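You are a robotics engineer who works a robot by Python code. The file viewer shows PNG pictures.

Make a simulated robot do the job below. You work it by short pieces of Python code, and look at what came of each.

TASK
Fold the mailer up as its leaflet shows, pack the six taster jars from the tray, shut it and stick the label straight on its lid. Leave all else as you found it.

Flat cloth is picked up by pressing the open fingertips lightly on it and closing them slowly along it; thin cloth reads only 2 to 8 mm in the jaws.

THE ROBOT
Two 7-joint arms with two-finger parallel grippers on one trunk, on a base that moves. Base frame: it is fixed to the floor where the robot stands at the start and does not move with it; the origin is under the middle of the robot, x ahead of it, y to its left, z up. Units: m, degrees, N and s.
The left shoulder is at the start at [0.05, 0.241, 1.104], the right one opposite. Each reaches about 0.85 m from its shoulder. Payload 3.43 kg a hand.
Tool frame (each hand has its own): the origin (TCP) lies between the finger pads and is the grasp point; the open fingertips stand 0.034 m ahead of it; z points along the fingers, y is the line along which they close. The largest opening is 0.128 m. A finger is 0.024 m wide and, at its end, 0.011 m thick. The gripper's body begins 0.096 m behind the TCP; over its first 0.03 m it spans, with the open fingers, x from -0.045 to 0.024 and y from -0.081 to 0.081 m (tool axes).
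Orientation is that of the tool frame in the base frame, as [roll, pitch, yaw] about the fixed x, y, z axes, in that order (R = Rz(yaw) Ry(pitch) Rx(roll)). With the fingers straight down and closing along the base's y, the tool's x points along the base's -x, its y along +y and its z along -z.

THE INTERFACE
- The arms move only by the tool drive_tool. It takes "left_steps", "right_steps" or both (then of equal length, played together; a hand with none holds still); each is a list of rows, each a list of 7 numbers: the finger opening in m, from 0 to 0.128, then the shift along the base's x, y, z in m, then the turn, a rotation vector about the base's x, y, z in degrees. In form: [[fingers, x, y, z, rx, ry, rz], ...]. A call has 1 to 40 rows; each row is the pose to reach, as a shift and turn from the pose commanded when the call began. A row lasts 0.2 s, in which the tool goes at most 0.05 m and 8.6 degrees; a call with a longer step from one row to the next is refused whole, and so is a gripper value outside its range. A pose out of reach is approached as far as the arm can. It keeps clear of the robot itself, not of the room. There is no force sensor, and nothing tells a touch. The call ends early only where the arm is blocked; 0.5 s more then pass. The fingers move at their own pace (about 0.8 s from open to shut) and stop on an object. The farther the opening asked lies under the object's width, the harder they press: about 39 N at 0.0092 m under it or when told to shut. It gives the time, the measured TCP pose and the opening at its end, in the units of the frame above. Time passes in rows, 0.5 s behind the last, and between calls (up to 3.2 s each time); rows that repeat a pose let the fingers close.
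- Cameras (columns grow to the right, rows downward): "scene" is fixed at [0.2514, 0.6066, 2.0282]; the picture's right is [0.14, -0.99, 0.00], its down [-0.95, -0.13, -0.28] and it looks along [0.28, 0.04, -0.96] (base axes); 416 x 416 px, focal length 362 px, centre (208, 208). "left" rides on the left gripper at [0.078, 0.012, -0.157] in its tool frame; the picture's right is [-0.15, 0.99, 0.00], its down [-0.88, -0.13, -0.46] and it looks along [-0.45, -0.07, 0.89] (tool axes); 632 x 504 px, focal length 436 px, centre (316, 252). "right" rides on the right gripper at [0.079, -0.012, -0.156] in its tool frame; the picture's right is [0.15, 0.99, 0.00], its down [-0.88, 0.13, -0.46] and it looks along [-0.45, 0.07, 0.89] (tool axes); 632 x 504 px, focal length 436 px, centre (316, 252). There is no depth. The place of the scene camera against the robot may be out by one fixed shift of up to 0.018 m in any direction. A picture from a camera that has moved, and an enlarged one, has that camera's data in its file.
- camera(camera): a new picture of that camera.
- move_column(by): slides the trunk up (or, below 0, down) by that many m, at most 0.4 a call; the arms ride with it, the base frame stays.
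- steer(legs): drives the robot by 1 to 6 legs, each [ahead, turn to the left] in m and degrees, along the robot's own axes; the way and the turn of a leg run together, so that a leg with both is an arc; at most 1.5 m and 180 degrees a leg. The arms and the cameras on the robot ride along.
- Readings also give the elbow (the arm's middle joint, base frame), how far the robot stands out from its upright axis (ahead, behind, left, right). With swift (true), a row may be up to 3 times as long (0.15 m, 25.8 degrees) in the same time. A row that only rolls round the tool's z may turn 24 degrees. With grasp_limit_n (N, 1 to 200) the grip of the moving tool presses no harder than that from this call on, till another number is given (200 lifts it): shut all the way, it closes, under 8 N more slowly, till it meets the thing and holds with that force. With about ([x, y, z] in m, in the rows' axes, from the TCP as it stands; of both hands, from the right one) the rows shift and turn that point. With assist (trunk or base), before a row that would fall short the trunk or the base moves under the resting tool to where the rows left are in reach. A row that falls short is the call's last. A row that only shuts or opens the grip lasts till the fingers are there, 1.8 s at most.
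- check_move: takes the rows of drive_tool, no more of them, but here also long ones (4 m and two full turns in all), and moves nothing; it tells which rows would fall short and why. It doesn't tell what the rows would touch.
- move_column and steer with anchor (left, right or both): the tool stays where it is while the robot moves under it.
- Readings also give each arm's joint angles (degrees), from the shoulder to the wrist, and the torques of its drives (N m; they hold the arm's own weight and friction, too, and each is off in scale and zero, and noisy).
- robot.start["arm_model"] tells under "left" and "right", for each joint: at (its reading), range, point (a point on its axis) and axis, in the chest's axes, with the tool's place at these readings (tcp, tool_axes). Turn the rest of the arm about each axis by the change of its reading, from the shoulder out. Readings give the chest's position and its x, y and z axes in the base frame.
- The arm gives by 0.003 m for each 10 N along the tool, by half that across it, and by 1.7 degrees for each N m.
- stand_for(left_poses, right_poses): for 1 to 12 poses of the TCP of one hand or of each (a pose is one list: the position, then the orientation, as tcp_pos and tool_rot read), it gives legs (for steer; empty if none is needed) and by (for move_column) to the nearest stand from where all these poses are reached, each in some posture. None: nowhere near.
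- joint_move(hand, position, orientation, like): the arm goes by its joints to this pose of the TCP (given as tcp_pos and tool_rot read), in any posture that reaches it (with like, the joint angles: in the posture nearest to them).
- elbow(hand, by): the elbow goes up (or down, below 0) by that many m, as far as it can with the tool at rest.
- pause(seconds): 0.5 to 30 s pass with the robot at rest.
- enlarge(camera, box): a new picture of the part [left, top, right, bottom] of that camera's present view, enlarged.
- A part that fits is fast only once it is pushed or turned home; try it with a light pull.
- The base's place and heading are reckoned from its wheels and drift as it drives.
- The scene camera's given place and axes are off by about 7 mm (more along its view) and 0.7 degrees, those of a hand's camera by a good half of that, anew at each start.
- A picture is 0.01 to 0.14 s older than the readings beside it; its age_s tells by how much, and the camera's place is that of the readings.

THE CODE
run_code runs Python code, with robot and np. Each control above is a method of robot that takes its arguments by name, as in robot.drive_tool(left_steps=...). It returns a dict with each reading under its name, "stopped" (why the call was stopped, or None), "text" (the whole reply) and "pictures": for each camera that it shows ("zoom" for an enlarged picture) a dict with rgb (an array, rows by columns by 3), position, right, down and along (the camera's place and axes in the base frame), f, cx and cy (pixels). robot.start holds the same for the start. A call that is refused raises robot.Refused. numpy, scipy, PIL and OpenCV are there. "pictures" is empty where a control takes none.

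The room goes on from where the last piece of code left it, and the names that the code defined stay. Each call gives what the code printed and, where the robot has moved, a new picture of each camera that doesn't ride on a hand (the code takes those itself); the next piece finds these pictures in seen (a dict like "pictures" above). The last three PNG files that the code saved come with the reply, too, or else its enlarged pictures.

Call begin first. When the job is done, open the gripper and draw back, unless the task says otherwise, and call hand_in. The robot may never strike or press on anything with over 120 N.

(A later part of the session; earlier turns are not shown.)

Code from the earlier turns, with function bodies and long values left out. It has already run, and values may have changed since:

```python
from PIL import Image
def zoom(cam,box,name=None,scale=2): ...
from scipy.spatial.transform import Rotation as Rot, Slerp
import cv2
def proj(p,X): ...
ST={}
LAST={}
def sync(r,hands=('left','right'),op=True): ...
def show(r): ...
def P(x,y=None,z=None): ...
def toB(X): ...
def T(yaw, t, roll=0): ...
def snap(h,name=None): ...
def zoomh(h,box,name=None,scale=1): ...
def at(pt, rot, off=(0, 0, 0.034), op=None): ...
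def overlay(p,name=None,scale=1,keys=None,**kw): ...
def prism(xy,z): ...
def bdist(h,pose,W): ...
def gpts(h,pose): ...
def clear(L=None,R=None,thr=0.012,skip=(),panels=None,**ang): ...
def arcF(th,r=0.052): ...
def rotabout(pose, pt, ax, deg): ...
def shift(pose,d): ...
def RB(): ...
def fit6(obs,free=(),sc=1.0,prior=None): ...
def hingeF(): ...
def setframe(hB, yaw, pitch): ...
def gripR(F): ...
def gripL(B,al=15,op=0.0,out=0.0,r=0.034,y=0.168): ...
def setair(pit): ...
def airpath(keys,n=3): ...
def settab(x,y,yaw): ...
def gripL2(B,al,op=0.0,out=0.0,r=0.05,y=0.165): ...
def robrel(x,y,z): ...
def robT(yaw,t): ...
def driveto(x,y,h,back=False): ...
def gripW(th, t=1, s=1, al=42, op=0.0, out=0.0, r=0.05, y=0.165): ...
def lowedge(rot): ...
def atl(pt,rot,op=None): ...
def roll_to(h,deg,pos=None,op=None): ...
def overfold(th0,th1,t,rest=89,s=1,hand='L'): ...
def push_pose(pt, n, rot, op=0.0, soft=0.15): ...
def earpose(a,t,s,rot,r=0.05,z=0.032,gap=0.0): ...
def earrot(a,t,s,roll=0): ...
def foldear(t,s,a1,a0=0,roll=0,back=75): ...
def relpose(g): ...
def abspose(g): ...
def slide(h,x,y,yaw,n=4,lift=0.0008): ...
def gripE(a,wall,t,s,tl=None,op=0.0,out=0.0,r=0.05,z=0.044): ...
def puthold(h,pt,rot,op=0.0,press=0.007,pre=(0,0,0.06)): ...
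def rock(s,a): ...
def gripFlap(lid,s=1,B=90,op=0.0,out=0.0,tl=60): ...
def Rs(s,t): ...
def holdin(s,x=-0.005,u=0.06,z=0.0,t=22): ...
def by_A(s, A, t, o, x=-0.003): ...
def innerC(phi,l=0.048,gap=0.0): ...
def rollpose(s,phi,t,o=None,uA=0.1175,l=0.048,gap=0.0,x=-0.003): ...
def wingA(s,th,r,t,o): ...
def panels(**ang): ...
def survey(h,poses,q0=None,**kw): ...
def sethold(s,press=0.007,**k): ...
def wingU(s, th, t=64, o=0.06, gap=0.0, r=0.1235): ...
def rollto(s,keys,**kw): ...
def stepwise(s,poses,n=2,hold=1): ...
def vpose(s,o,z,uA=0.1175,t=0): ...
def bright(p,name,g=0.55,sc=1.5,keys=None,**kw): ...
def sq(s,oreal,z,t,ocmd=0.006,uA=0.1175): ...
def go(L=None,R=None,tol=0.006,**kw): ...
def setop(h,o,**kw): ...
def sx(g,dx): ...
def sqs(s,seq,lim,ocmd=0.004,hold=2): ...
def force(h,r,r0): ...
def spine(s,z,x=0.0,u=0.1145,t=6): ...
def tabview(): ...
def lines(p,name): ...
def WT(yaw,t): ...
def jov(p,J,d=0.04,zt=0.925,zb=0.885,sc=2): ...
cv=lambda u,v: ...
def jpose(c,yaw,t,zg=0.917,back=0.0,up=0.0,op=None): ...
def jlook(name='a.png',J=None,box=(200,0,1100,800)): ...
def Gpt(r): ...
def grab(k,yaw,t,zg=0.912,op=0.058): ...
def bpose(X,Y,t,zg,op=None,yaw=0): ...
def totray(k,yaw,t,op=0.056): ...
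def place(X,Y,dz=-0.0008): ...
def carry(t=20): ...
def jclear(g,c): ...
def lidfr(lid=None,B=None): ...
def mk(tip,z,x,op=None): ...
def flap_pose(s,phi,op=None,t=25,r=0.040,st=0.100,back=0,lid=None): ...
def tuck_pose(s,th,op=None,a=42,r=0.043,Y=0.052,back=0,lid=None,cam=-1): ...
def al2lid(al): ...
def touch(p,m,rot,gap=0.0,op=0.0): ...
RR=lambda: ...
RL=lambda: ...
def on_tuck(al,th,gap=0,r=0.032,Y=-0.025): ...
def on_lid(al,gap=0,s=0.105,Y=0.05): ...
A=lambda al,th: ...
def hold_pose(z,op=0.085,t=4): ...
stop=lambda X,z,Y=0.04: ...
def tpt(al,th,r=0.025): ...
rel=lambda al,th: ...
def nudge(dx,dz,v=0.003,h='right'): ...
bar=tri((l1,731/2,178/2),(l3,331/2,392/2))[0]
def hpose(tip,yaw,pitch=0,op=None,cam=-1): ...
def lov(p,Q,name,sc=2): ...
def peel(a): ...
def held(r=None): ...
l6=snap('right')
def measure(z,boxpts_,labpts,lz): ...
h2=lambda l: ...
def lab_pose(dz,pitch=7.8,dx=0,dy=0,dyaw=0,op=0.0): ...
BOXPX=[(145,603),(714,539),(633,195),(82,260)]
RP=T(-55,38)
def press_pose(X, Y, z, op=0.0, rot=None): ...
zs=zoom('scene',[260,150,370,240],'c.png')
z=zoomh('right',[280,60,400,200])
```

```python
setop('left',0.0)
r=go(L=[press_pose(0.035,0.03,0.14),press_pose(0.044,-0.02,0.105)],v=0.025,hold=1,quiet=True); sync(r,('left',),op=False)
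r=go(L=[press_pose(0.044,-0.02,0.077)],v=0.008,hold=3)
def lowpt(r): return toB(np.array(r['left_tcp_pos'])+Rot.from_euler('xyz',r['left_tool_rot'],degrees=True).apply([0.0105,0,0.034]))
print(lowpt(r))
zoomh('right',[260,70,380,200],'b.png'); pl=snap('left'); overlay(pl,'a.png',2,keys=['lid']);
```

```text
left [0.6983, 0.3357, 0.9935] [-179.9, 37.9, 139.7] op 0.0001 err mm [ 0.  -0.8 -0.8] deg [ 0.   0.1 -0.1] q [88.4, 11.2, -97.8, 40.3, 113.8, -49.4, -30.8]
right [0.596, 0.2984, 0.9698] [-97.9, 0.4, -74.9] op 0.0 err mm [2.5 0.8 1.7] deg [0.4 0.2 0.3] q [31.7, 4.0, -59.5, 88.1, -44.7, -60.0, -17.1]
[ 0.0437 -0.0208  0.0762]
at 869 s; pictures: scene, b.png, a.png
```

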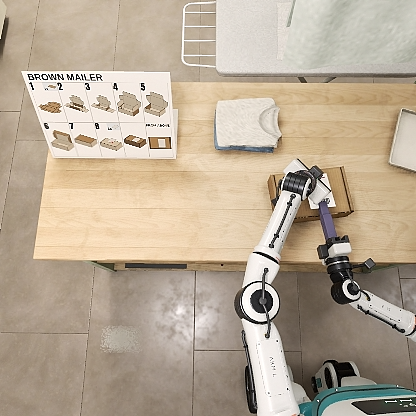

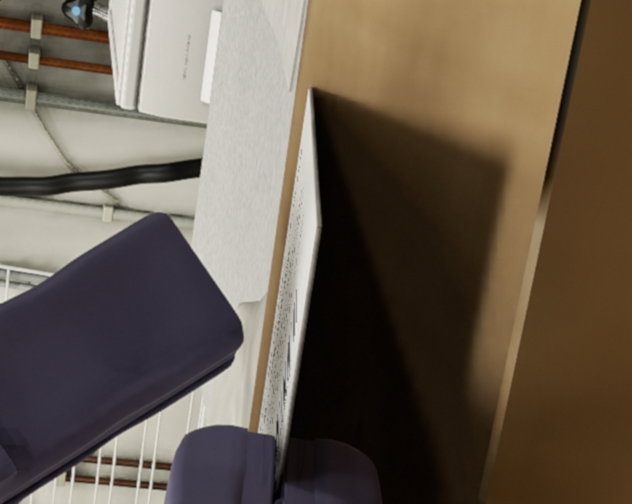

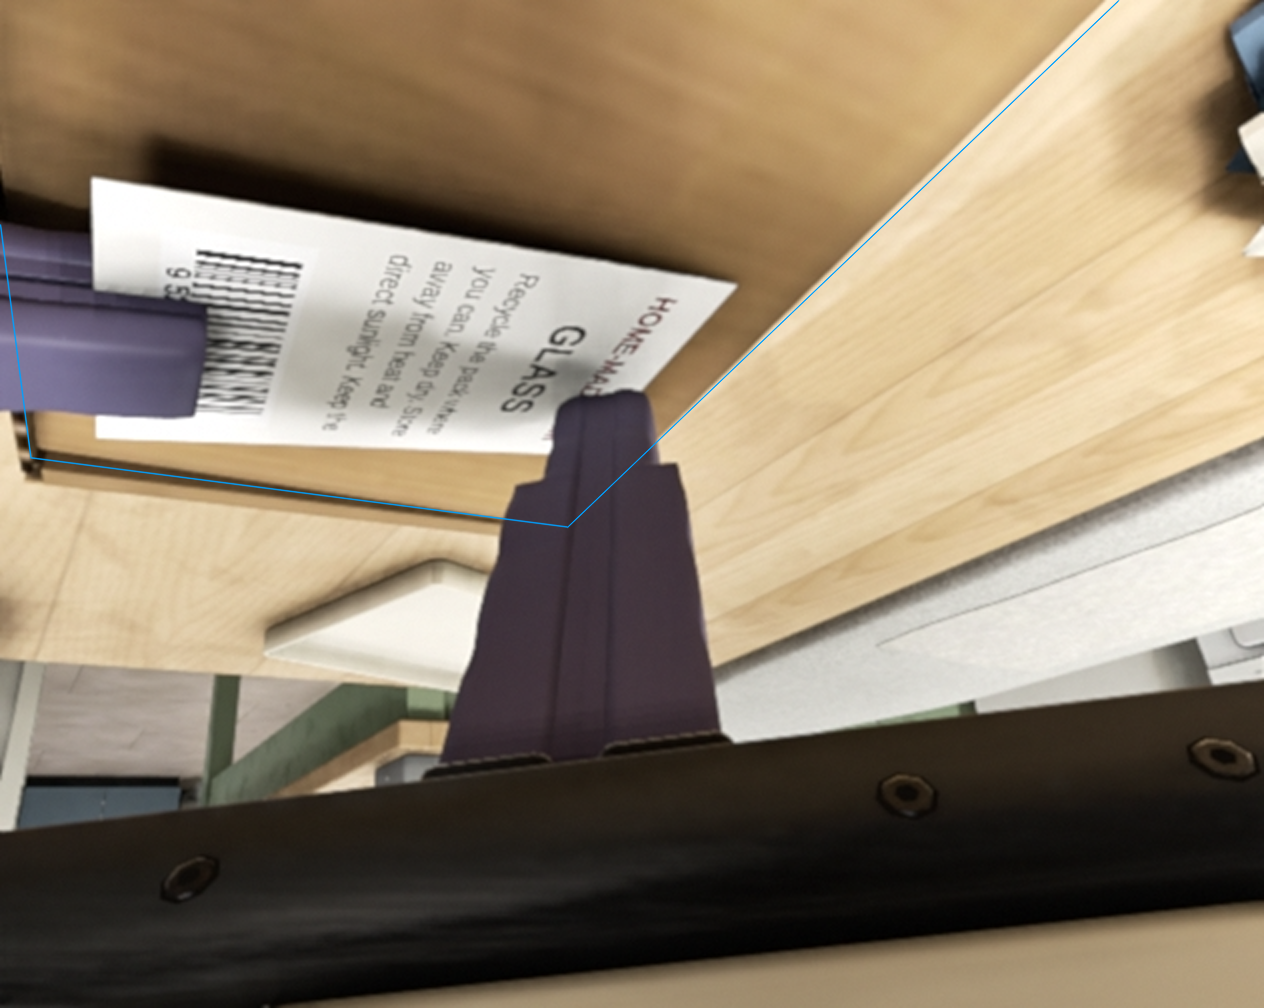

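```python
r=go(L=[press_pose(0.044,-0.02,0.0685)],v=0.002,hold=3); print(lowpt(r))
zoomh('right',[260,70,380,200],'b.png'); pl=snap('left'); overlay(pl,'a.png',2,keys=['lid']);
```

```text
left [0.6962, 0.336, 0.9878] [-179.7, 37.8, 140.4] op 0.0001 err mm [-2.1 -0.5  2. ] deg [-0.1  0.3  0.5] q [87.9, 11.0, -97.8, 40.1, 113.3, -49.0, -30.2]
right [0.5961, 0.2984, 0.9696] [-97.9, 0.3, -74.9] op 0.0 err mm [2.6 0.8 1.5] deg [0.3 0.2 0.3] q [31.8, 4.0, -59.6, 88.0, -44.7, -60.0, -17.1]
[ 0.0418 -0.0199  0.0705]
at 870 s; pictures: scene, b.png, a.png
```

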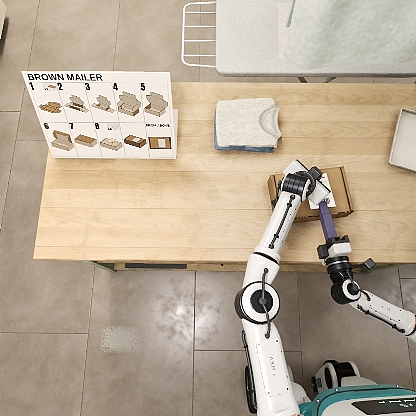

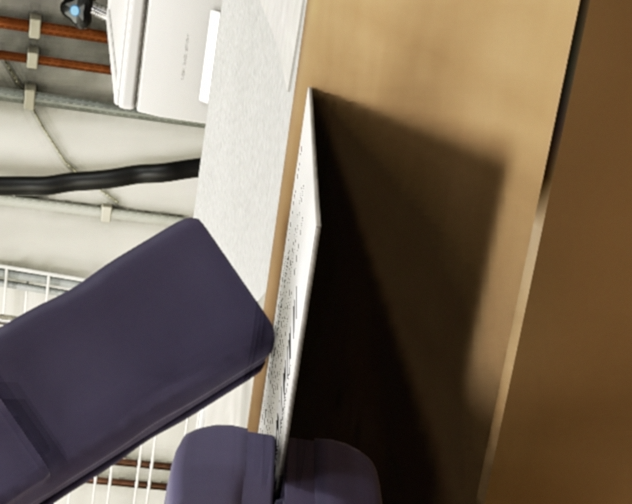

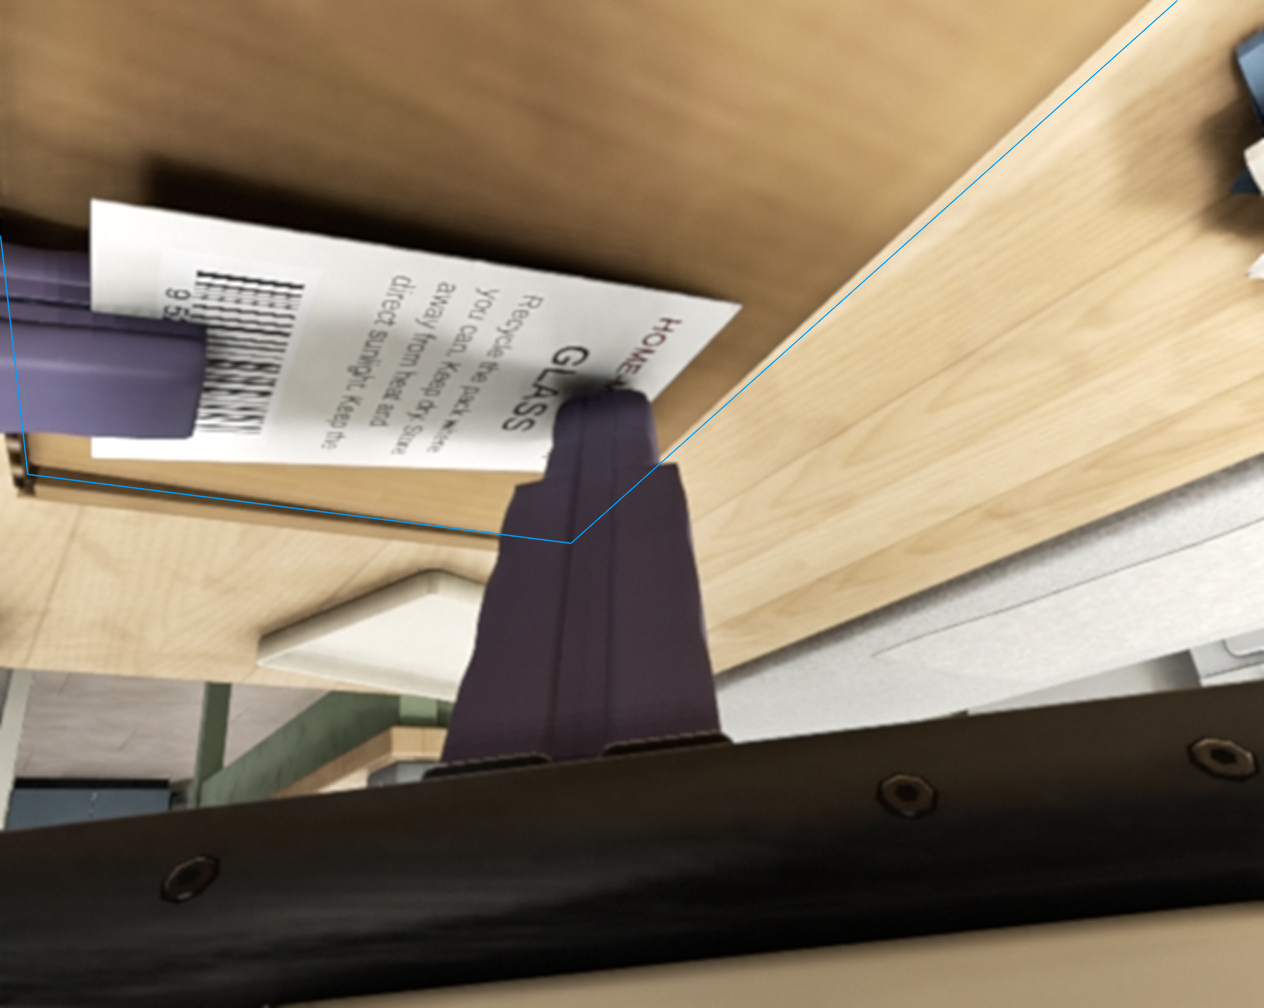

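```python
r=go(L=[press_pose(0.045,-0.02,0.0668)],v=0.002,hold=1,quiet=True,tol=0.009)
r=go(R=[(ST['right'][0]+[0,0,0.0015],None,0.005)],v=0.002,hold=5,grasp_limit_n=200,tol=0.009); 
zoomh('right',[260,70,380,200],'b.png')
zt=ST['right'][1].apply([0,0,1]); zt[2]=0
r=go(R=[(ST['right'][0]-zt*0.03+[0,0,0.001],None,0.005)],v=0.004,hold=3,tol=0.009)
zoomh('right',[260,60,420,220],'c.png'); pl=snap('left'); overlay(pl,'a.png',2,keys=['lid']);
```

```text
left [0.6967, 0.3359, 0.9877] [-179.7, 37.9, 140.4] op 0.0001 err mm [-2.5 -0.9  3.6] deg [-0.1  0.2  0.5] q [87.8, 10.6, -97.6, 39.4, 113.5, -49.3, -30.7]
right [0.5942, 0.2992, 0.9722] [-98.0, 0.2, -74.9] op 0.0044 err mm [0.7 1.6 2.6] deg [0.1 0.2 0.3] q [31.8, 4.0, -59.5, 88.3, -44.4, -60.2, -17.5]
left [0.6976, 0.3366, 0.9838] [-179.8, 37.7, 140.2] op 0.0001 err mm [-1.6 -0.2 -0.3] deg [0.1 0.3 0.3] q [87.6, 10.5, -97.8, 39.2, 113.3, -49.2, -30.7]
right [0.5653, 0.2898, 0.9726] [-97.9, 0.2, -74.9] op 0.0042 err mm [ 0.5 -0.2  2. ] deg [0.2 0.1 0.3] q [28.5, 5.6, -60.6, 94.6, -45.9, -63.4, -19.0]
at 874 s; pictures: scene, b.png, c.png, a.png
```

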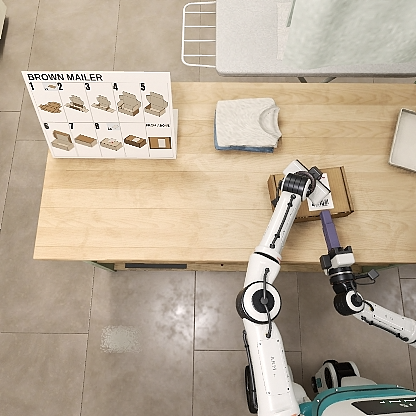

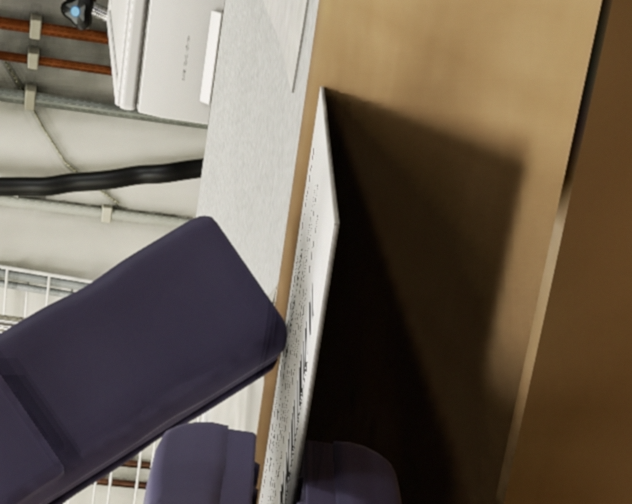

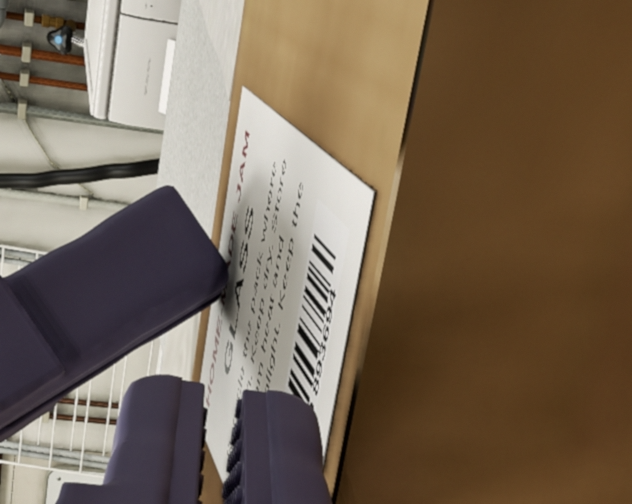

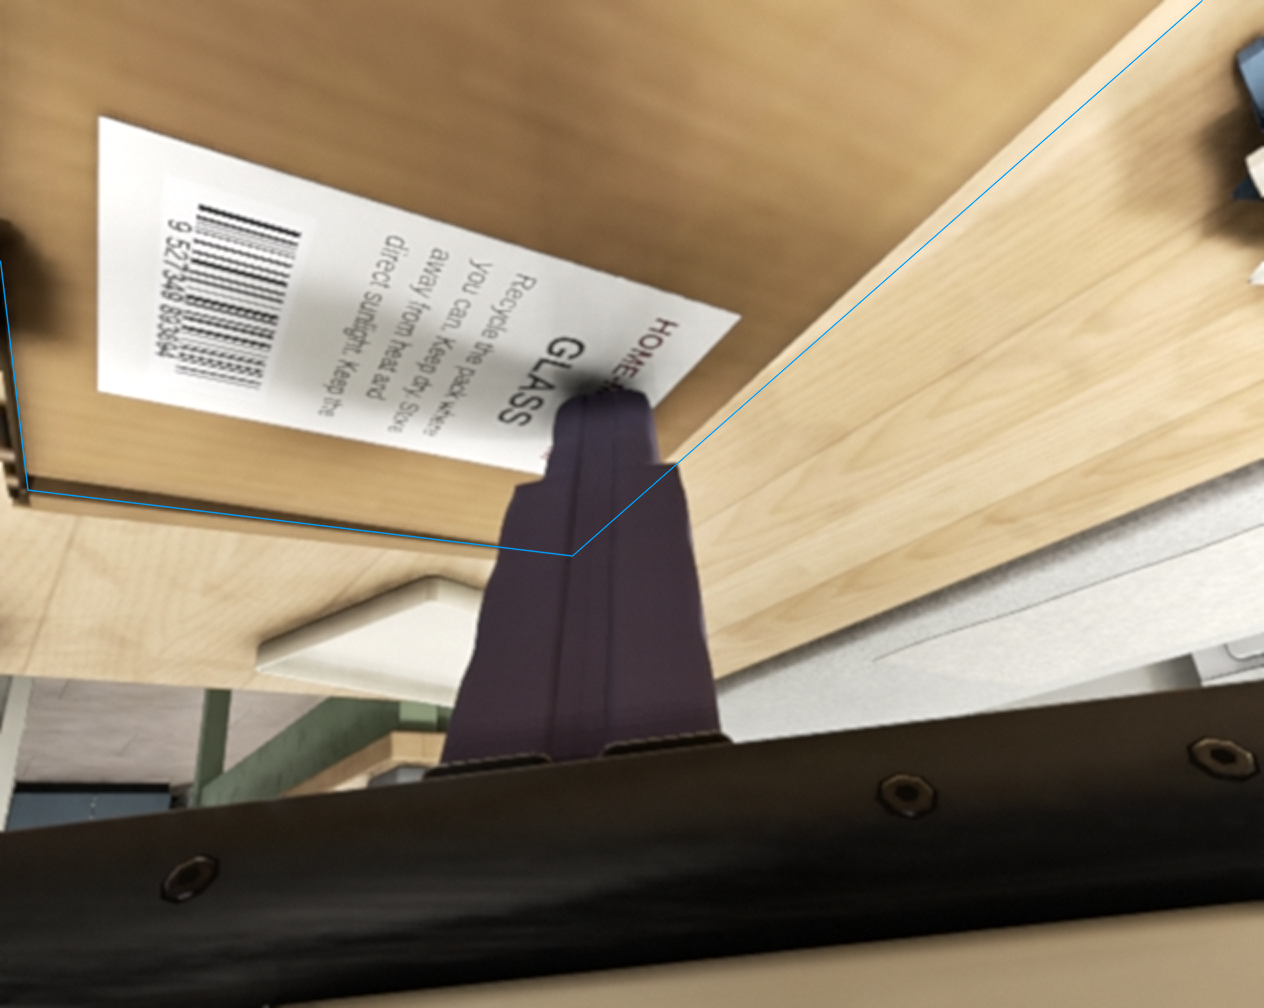

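```python
r=go(L=[press_pose(0.045,-0.02,0.062)],v=0.002,hold=4,tol=0.012); print(lowpt(r))
r=go(R=[(ST['right'][0]-zt*0.02+[0,0,0.02],None,0.005),hpose(P([-0.12,-0.10,0.13]),25,15,0.06)],L=[press_pose(0.045,-0.02,0.085),press_pose(0.02,0.13,0.13)],v=0.02,hold=2,tol=0.012); sync(r,op=False)
zs=zoom('scene',[260,150,370,240],'c.png');
```

```text
left [0.6976, 0.3366, 0.9835] [-179.8, 37.9, 140.2] op 0.0001 err mm [-1.6 -0.2  4.2] deg [-0.1  0.2  0.3] q [87.3, 10.4, -97.3, 38.7, 113.4, -49.1, -31.2]
right [0.5659, 0.2901, 0.9735] [-97.9, 0.2, -74.9] op 0.0042 err mm [1.1 0.1 2.9] deg [0.2 0.1 0.3] q [28.5, 5.6, -60.6, 94.5, -45.9, -63.4, -19.0]
[ 0.0433 -0.0197  0.0662]
left [0.6365, 0.4751, 1.0462] [-179.9, 37.7, 139.8] op 0.0001 err mm [-0.3 -0.4 -1.1] deg [ 0.1  0.3 -0. ] q [95.0, 35.3, -97.8, 59.3, 116.7, -55.3, -35.0]
right [0.542, 0.1953, 1.0241] [-104.9, 0.5, -65.0] op 0.06 err mm [ 2.1 -0.   1.3] deg [ 0.5  0.1 -0. ] q [28.1, 28.3, -52.7, 124.0, -16.2, -64.7, -34.8]
at 878 s; pictures: scene, c.png
```

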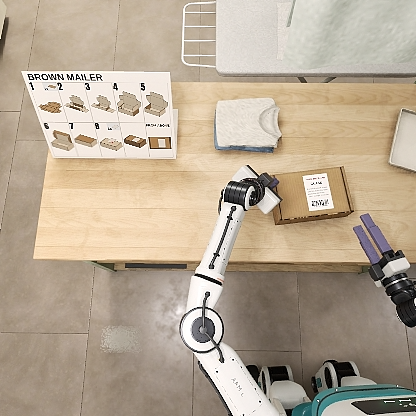

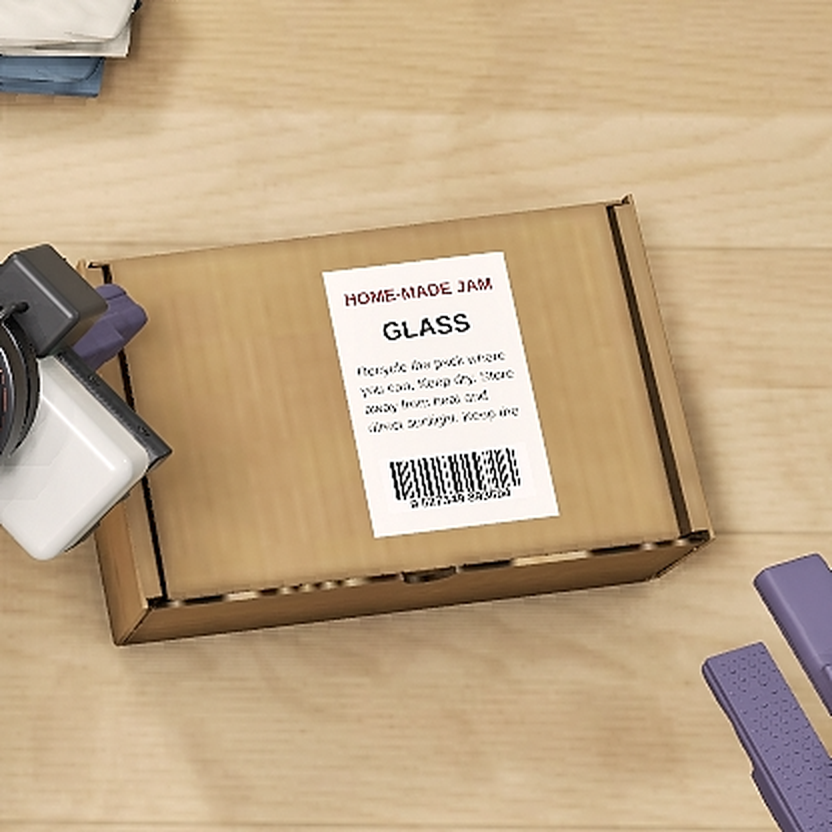

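```python
measure(zs,h2(BOXPX),h2([(321,271),(503,251),(559,515),(374,537)]),[0.9535,0.9535,0.9515,0.9515]);
def dab(X,Y,zc):
    r=go(L=[press_pose(X,Y,0.078)],v=0.02,hold=1,quiet=True,tol=0.012); sync(r,('left',),op=False)
    r=go(L=[press_pose(X,Y,zc)],v=0.004,hold=5,quiet=True,tol=0.014); a=lowpt(r)
    r=go(L=[press_pose(X,Y,0.080)],v=0.008,hold=1,quiet=True,tol=0.014); sync(r,('left',),op=False)
    print((X,Y),'reached',a.round(4),'give mm',round((a[2]-zc)*1000,1))
r=go(L=[press_pose(0.0,-0.02,0.10)],v=0.03,quiet=True)
dab(0.0,-0.02,0.058)
zs=zoom('scene',[260,150,370,240],'c.png'); pr=snap('right'); overlay(pr,'b.png',2,keys=['lid']);
```

```text
box [0.657  0.3344] 14.75 res [[0.6, 0.2], [-0.4, 0.1], [0.6, -0.9], [-0.8, 0.6]]
label mm [[58.1, 19.2], [57.9, -58.5], [-57.8, -57.8], [-58.0, 19.2]] centre [  0.  -19.5]
angle long -0.21 short -0.02
(0.0, -0.02) reached [ 0.0001 -0.0212  0.0669] give mm 8.9
at 884 s; pictures: scene, c.png, b.png
```

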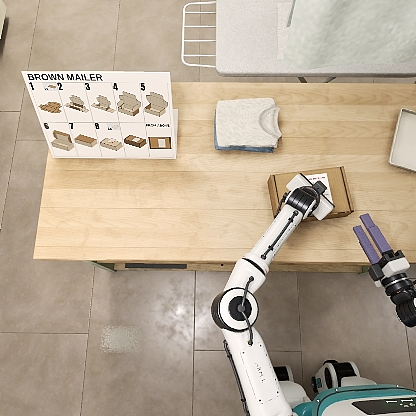

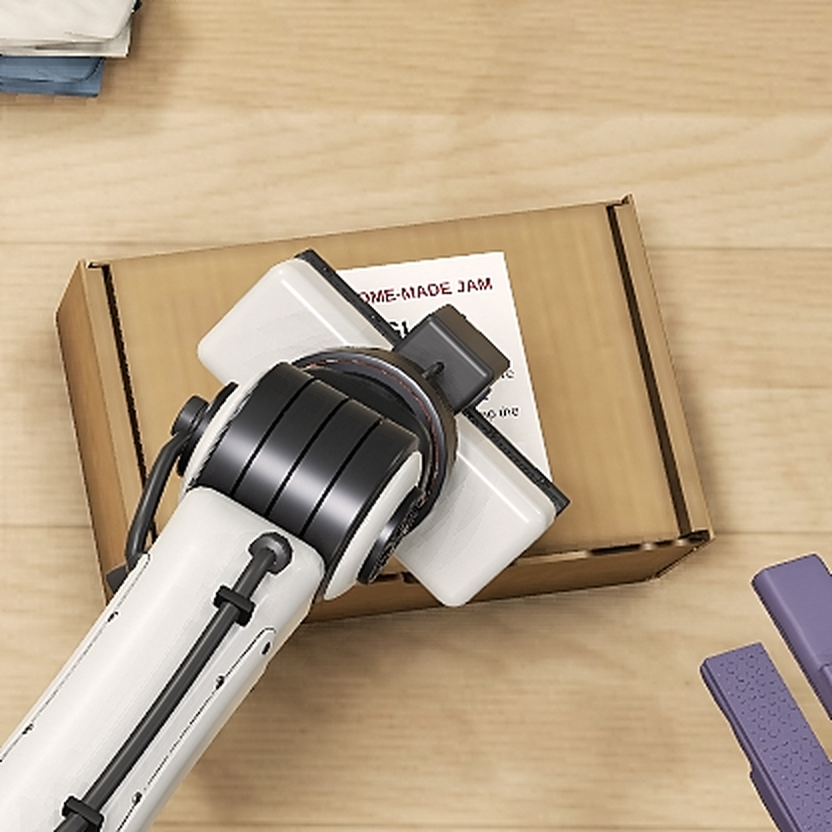

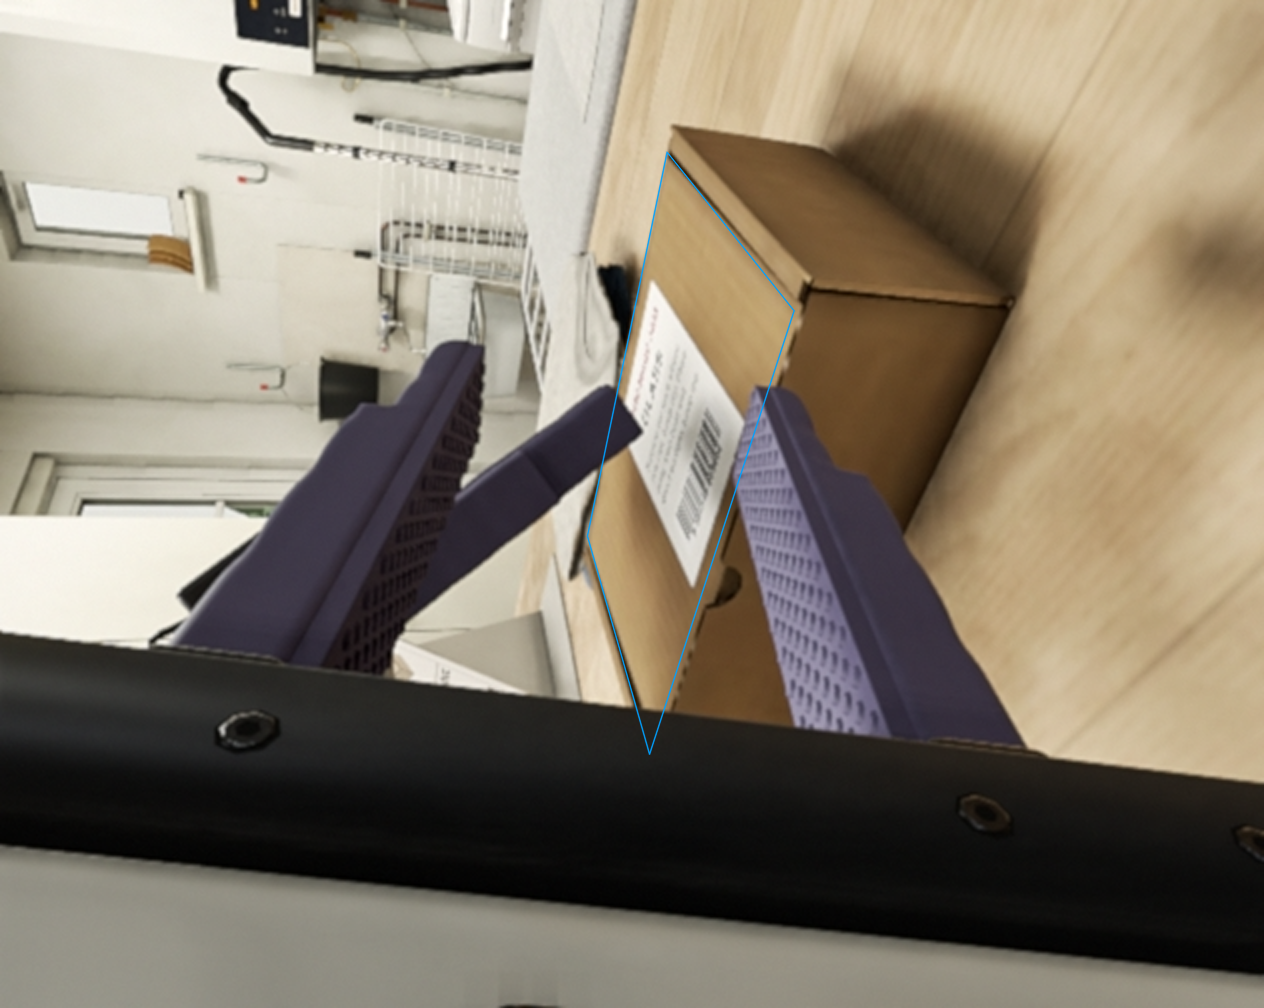

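```python
pts=[(0.042,0.002),(0.042,-0.042),(0.0,-0.042),(-0.042,-0.042),(-0.042,-0.02),(-0.042,0.002),(0.0,0.002)]
for X,Y in pts:
    m=[x for x in clear(L=press_pose(X,Y,0.07),R=tuple(ST['right']),panels=panels()) if x.startswith('L.')]
    if m: print(X,Y,m); break
    dab(X,Y,0.060 if X>0 else 0.0585)
r=go(L=[press_pose(0.0,0.05,0.12),(P([-0.02,0.20,0.20]),T(-70,40),0.12)],v=0.03,hold=2); sync(r,op=False)
zs=zoom('scene',[260,150,370,240],'c.png'); zoomh('left',[130,0,420,290],'a.png'); zoomh('right',[270,40,520,380],'b.png');
```

```text
(0.042, 0.002) reached [0.0424 0.0031 0.0685] give mm 8.5
(0.042, -0.042) reached [ 0.0439 -0.0423  0.0695] give mm 9.5
(0.0, -0.042) reached [ 0.0011 -0.0421  0.0667] give mm 8.2
(-0.042, -0.042) reached [-0.0409 -0.0425  0.0645] give mm 6.0
(-0.042, -0.02) reached [-0.0426 -0.021   0.0652] give mm 6.7
(-0.042, 0.002) reached [-0.0424  0.0028  0.0646] give mm 6.1
(0.0, 0.002) reached [0.0002 0.0028 0.0675] give mm 9.0
left [0.5899, 0.5241, 1.0825] [179.9, 40.4, 124.6] op 0.1199 err mm [-0.1 -0.7 -1.5] deg [-0.3 -0.3 -0.1] q [93.9, 42.0, -89.8, 54.8, 124.4, -70.9, -58.6]
right [0.5424, 0.195, 1.0245] [-104.8, 0.5, -65.1] op 0.06 err mm [ 0.4 -0.3  0.4] deg [ 0.  -0.1 -0.1] q [27.9, 28.4, -53.2, 123.5, -16.8, -64.2, -34.2]
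at 916 s; pictures: scene, c.png, a.png, b.png
```

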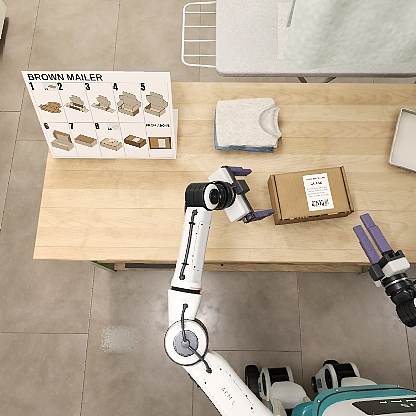

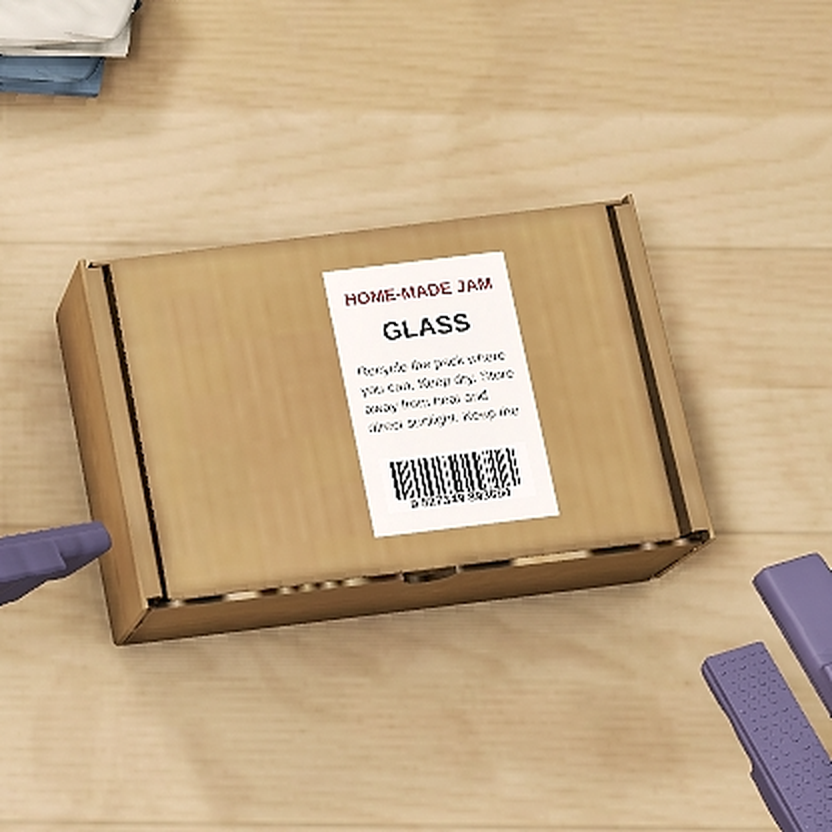

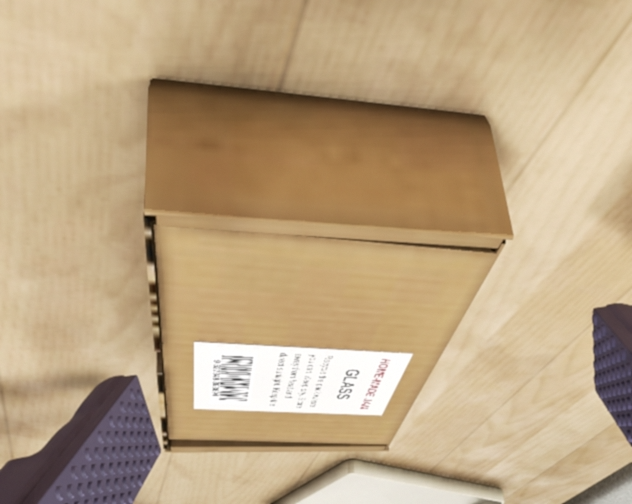

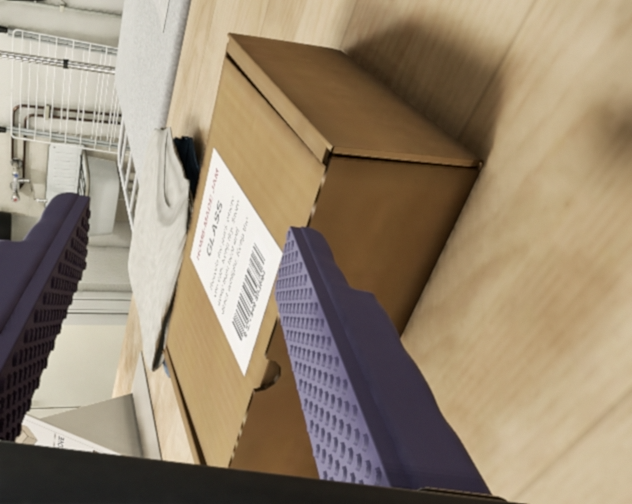

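```python
z0=zs
setop('left',0.0)
r=go(L=[press_pose(0.0,0.05,0.12),press_pose(0.0,-0.024,0.085)],v=0.03,hold=1,quiet=True); sync(r,('left',),op=False)
r=go(L=[press_pose(0.0,-0.024,0.0648)],v=0.004,hold=3,quiet=True,tol=0.012); print(lowpt(r))
r=go(L=[press_pose(0.0,-0.016,0.0648)],v=0.002,hold=3,quiet=True,tol=0.012); print(lowpt(r))
r=go(L=[press_pose(0.0,-0.016,0.085),press_pose(0.0,0.05,0.12),press_pose(0.0,0.2,0.15)],v=0.02,hold=2,quiet=True,tol=0.012); sync(r,op=False)
zs=zoom('scene',[260,150,370,240],'c.png')
g=lambda z:cv2.cvtColor(z['rgb'],cv2.COLOR_RGB2GRAY).astype(np.float32)
for n,(x0,y0,x1,y1) in dict(label=(165,130,270,260),corner=(290,90,330,140),front=(320,250,365,290)).items():
    Tm=g(z0)[y0:y1,x0:x1]; res=cv2.matchTemplate(g(zs)[y0-15:y1+15,x0-15:x1+15],Tm,cv2.TM_CCOEFF_NORMED); print(n,np.array(cv2.minMaxLoc(res)[3])-15,res.max().round(3))
```

```text
[-0.0003 -0.0232  0.0671]
[ 0.0003 -0.0176  0.0667]
label [0 0] 0.963
corner [0 0] 0.993
front [0 0] 0.995
at 927 s; pictures: scene, c.png
```

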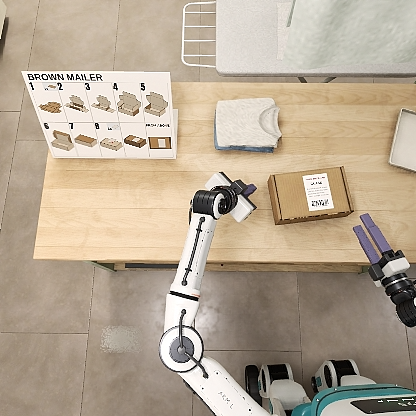

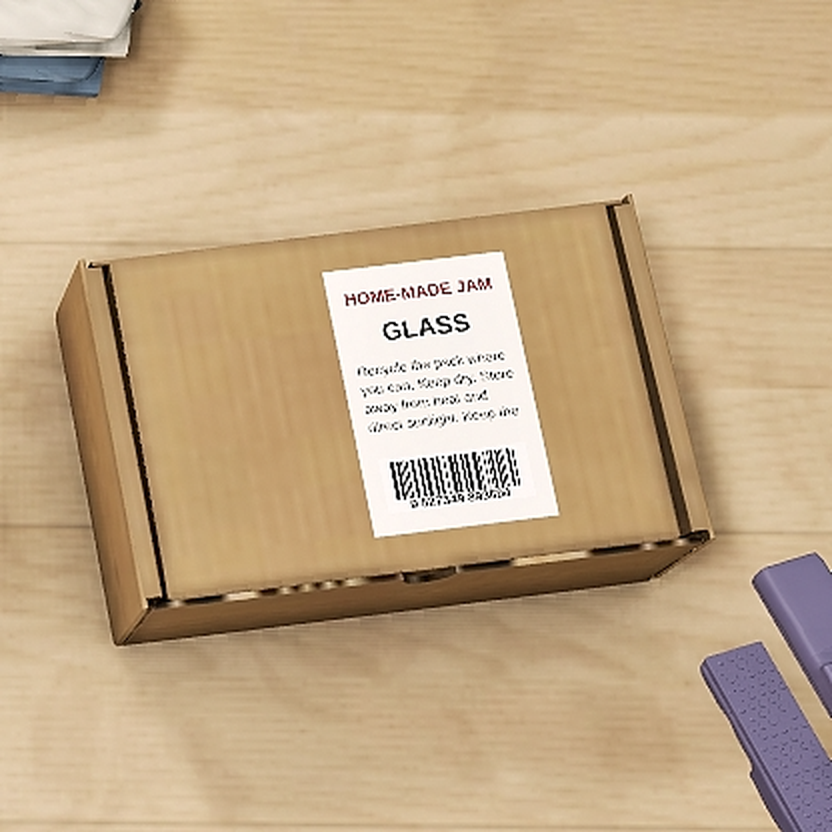

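```python
print('bar end predicted px',proj(l6,bar+[-0.0004,0.0026,-0.001])*2,'seen about (797,628)')
r=go(L=[(np.array([0.50,0.60,1.13]),T(-45,30),0.1)],R=[hpose([0.56,0.10,1.12],25,20,0.1)],v=0.03,hold=3); sync(r,op=False)
r=robot.steer(legs=[[-0.05,0]]); LAST['r']=r; sync(r,op=False); print(r['stopped'])
r=robot.pause(seconds=10); show(r)
z1=zoom('scene',[260,150,370,240],'c.png')
for n,(x0,y0,x1,y1) in dict(label=(165,130,270,260),corner=(290,90,330,140),front=(320,250,365,290)).items():
    res=cv2.matchTemplate(g(z1)[y0-15:y1+15,x0-15:x1+15],g(z0)[y0:y1,x0:x1],cv2.TM_CCOEFF_NORMED); print(n,np.array(cv2.minMaxLoc(res)[3])-15,res.max().round(3))
s=robot.camera(camera='scene')['pictures']['scene']['rgb']; s0=robot.start['pictures']['scene']['rgb']
Image.fromarray(cv2.resize(np.hstack([s0,s]),None,fx=1.8,fy=1.8,interpolation=cv2.INTER_CUBIC)).save('a.png')
```

```text
bar end predicted px [793.9954 631.3036] seen about (797,628)
left [0.5015, 0.5976, 1.1304] [179.5, 29.6, 150.1] op 0.0997 err mm [ 1.5 -2.4  0.4] deg [0.6 0.1 0.6] q [114.3, 60.5, -103.1, 82.2, 110.6, -71.6, -20.9]
right [0.5296, 0.0869, 1.132] [-110.0, -0.2, -64.7] op 0.1 err mm [-1.4  0.4  0.4] deg [-0.2 -0.1  0.3] q [38.4, 48.1, -33.9, 141.7, 21.6, -77.5, -41.3]
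None
left [0.4535, 0.5886, 1.1291] [179.6, 29.8, 149.9] op 0.0997 err mm [ 0.3  0.1 -0.4] deg [ 0.1 -0.  -0.1] q [114.2, 60.5, -103.1, 82.2, 110.6, -71.5, -21.0]
right [0.4793, 0.0765, 1.1321] [-110.0, -0.2, -64.7] op 0.1 err mm [ 0.2  0.1 -0.3] deg [0. 0. 0.] q [38.4, 48.1, -34.0, 141.7, 21.5, -77.5, -41.2]
label [0 0] 0.965
corner [0 0] 0.993
front [0 0] 0.994
at 940 s; pictures: scene, c.png, a.png
```

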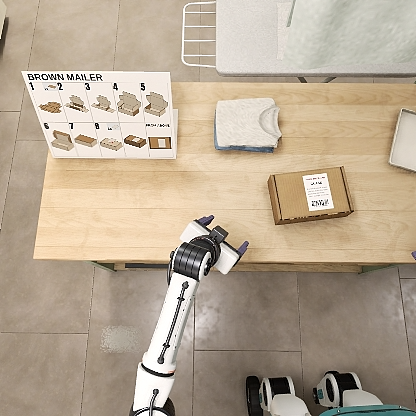

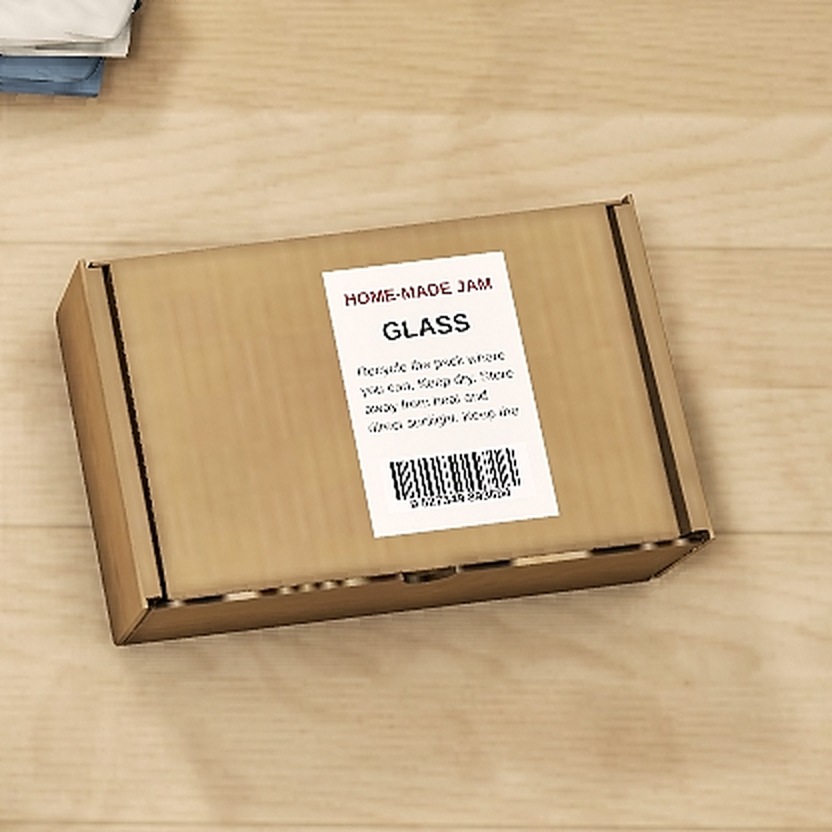

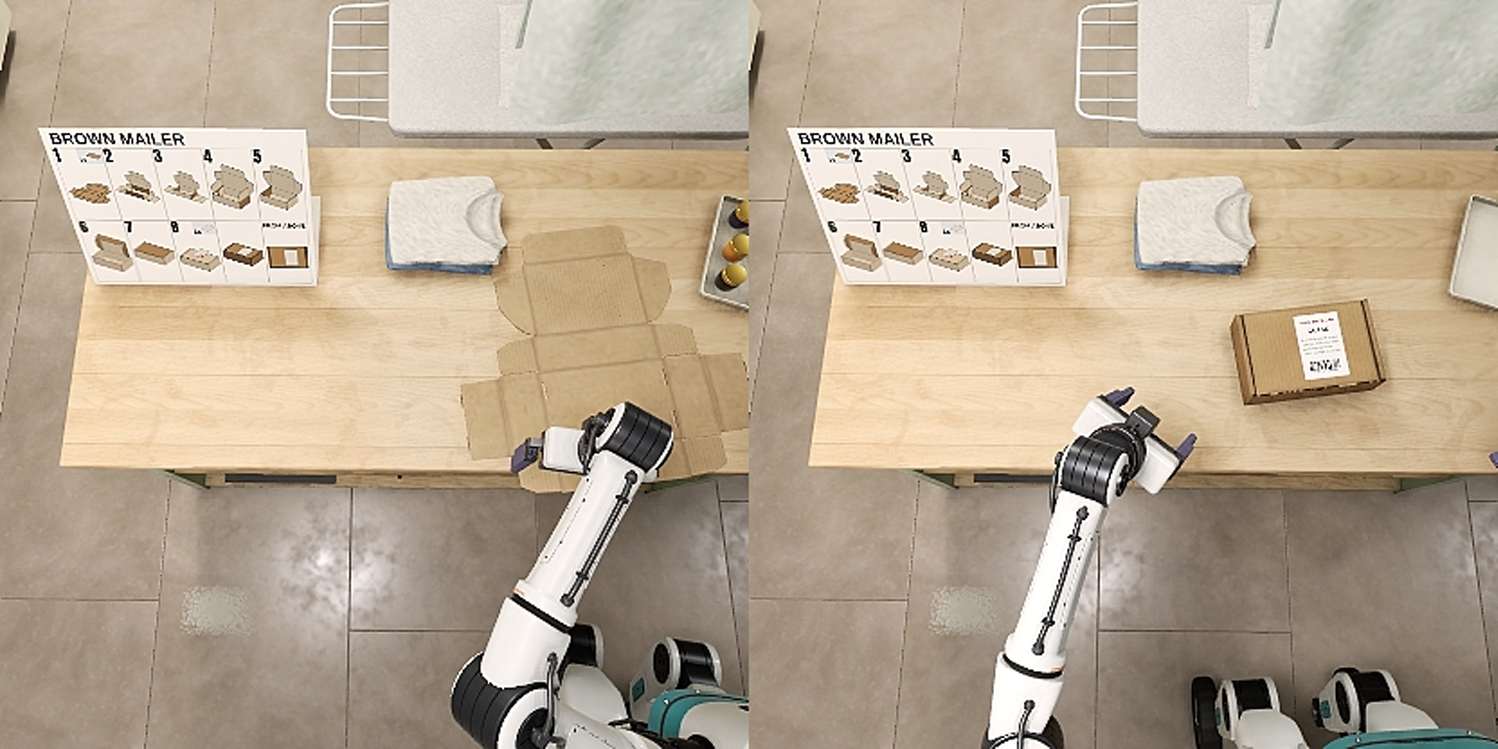

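Request:
hand_in()

```text
Handed in.
```

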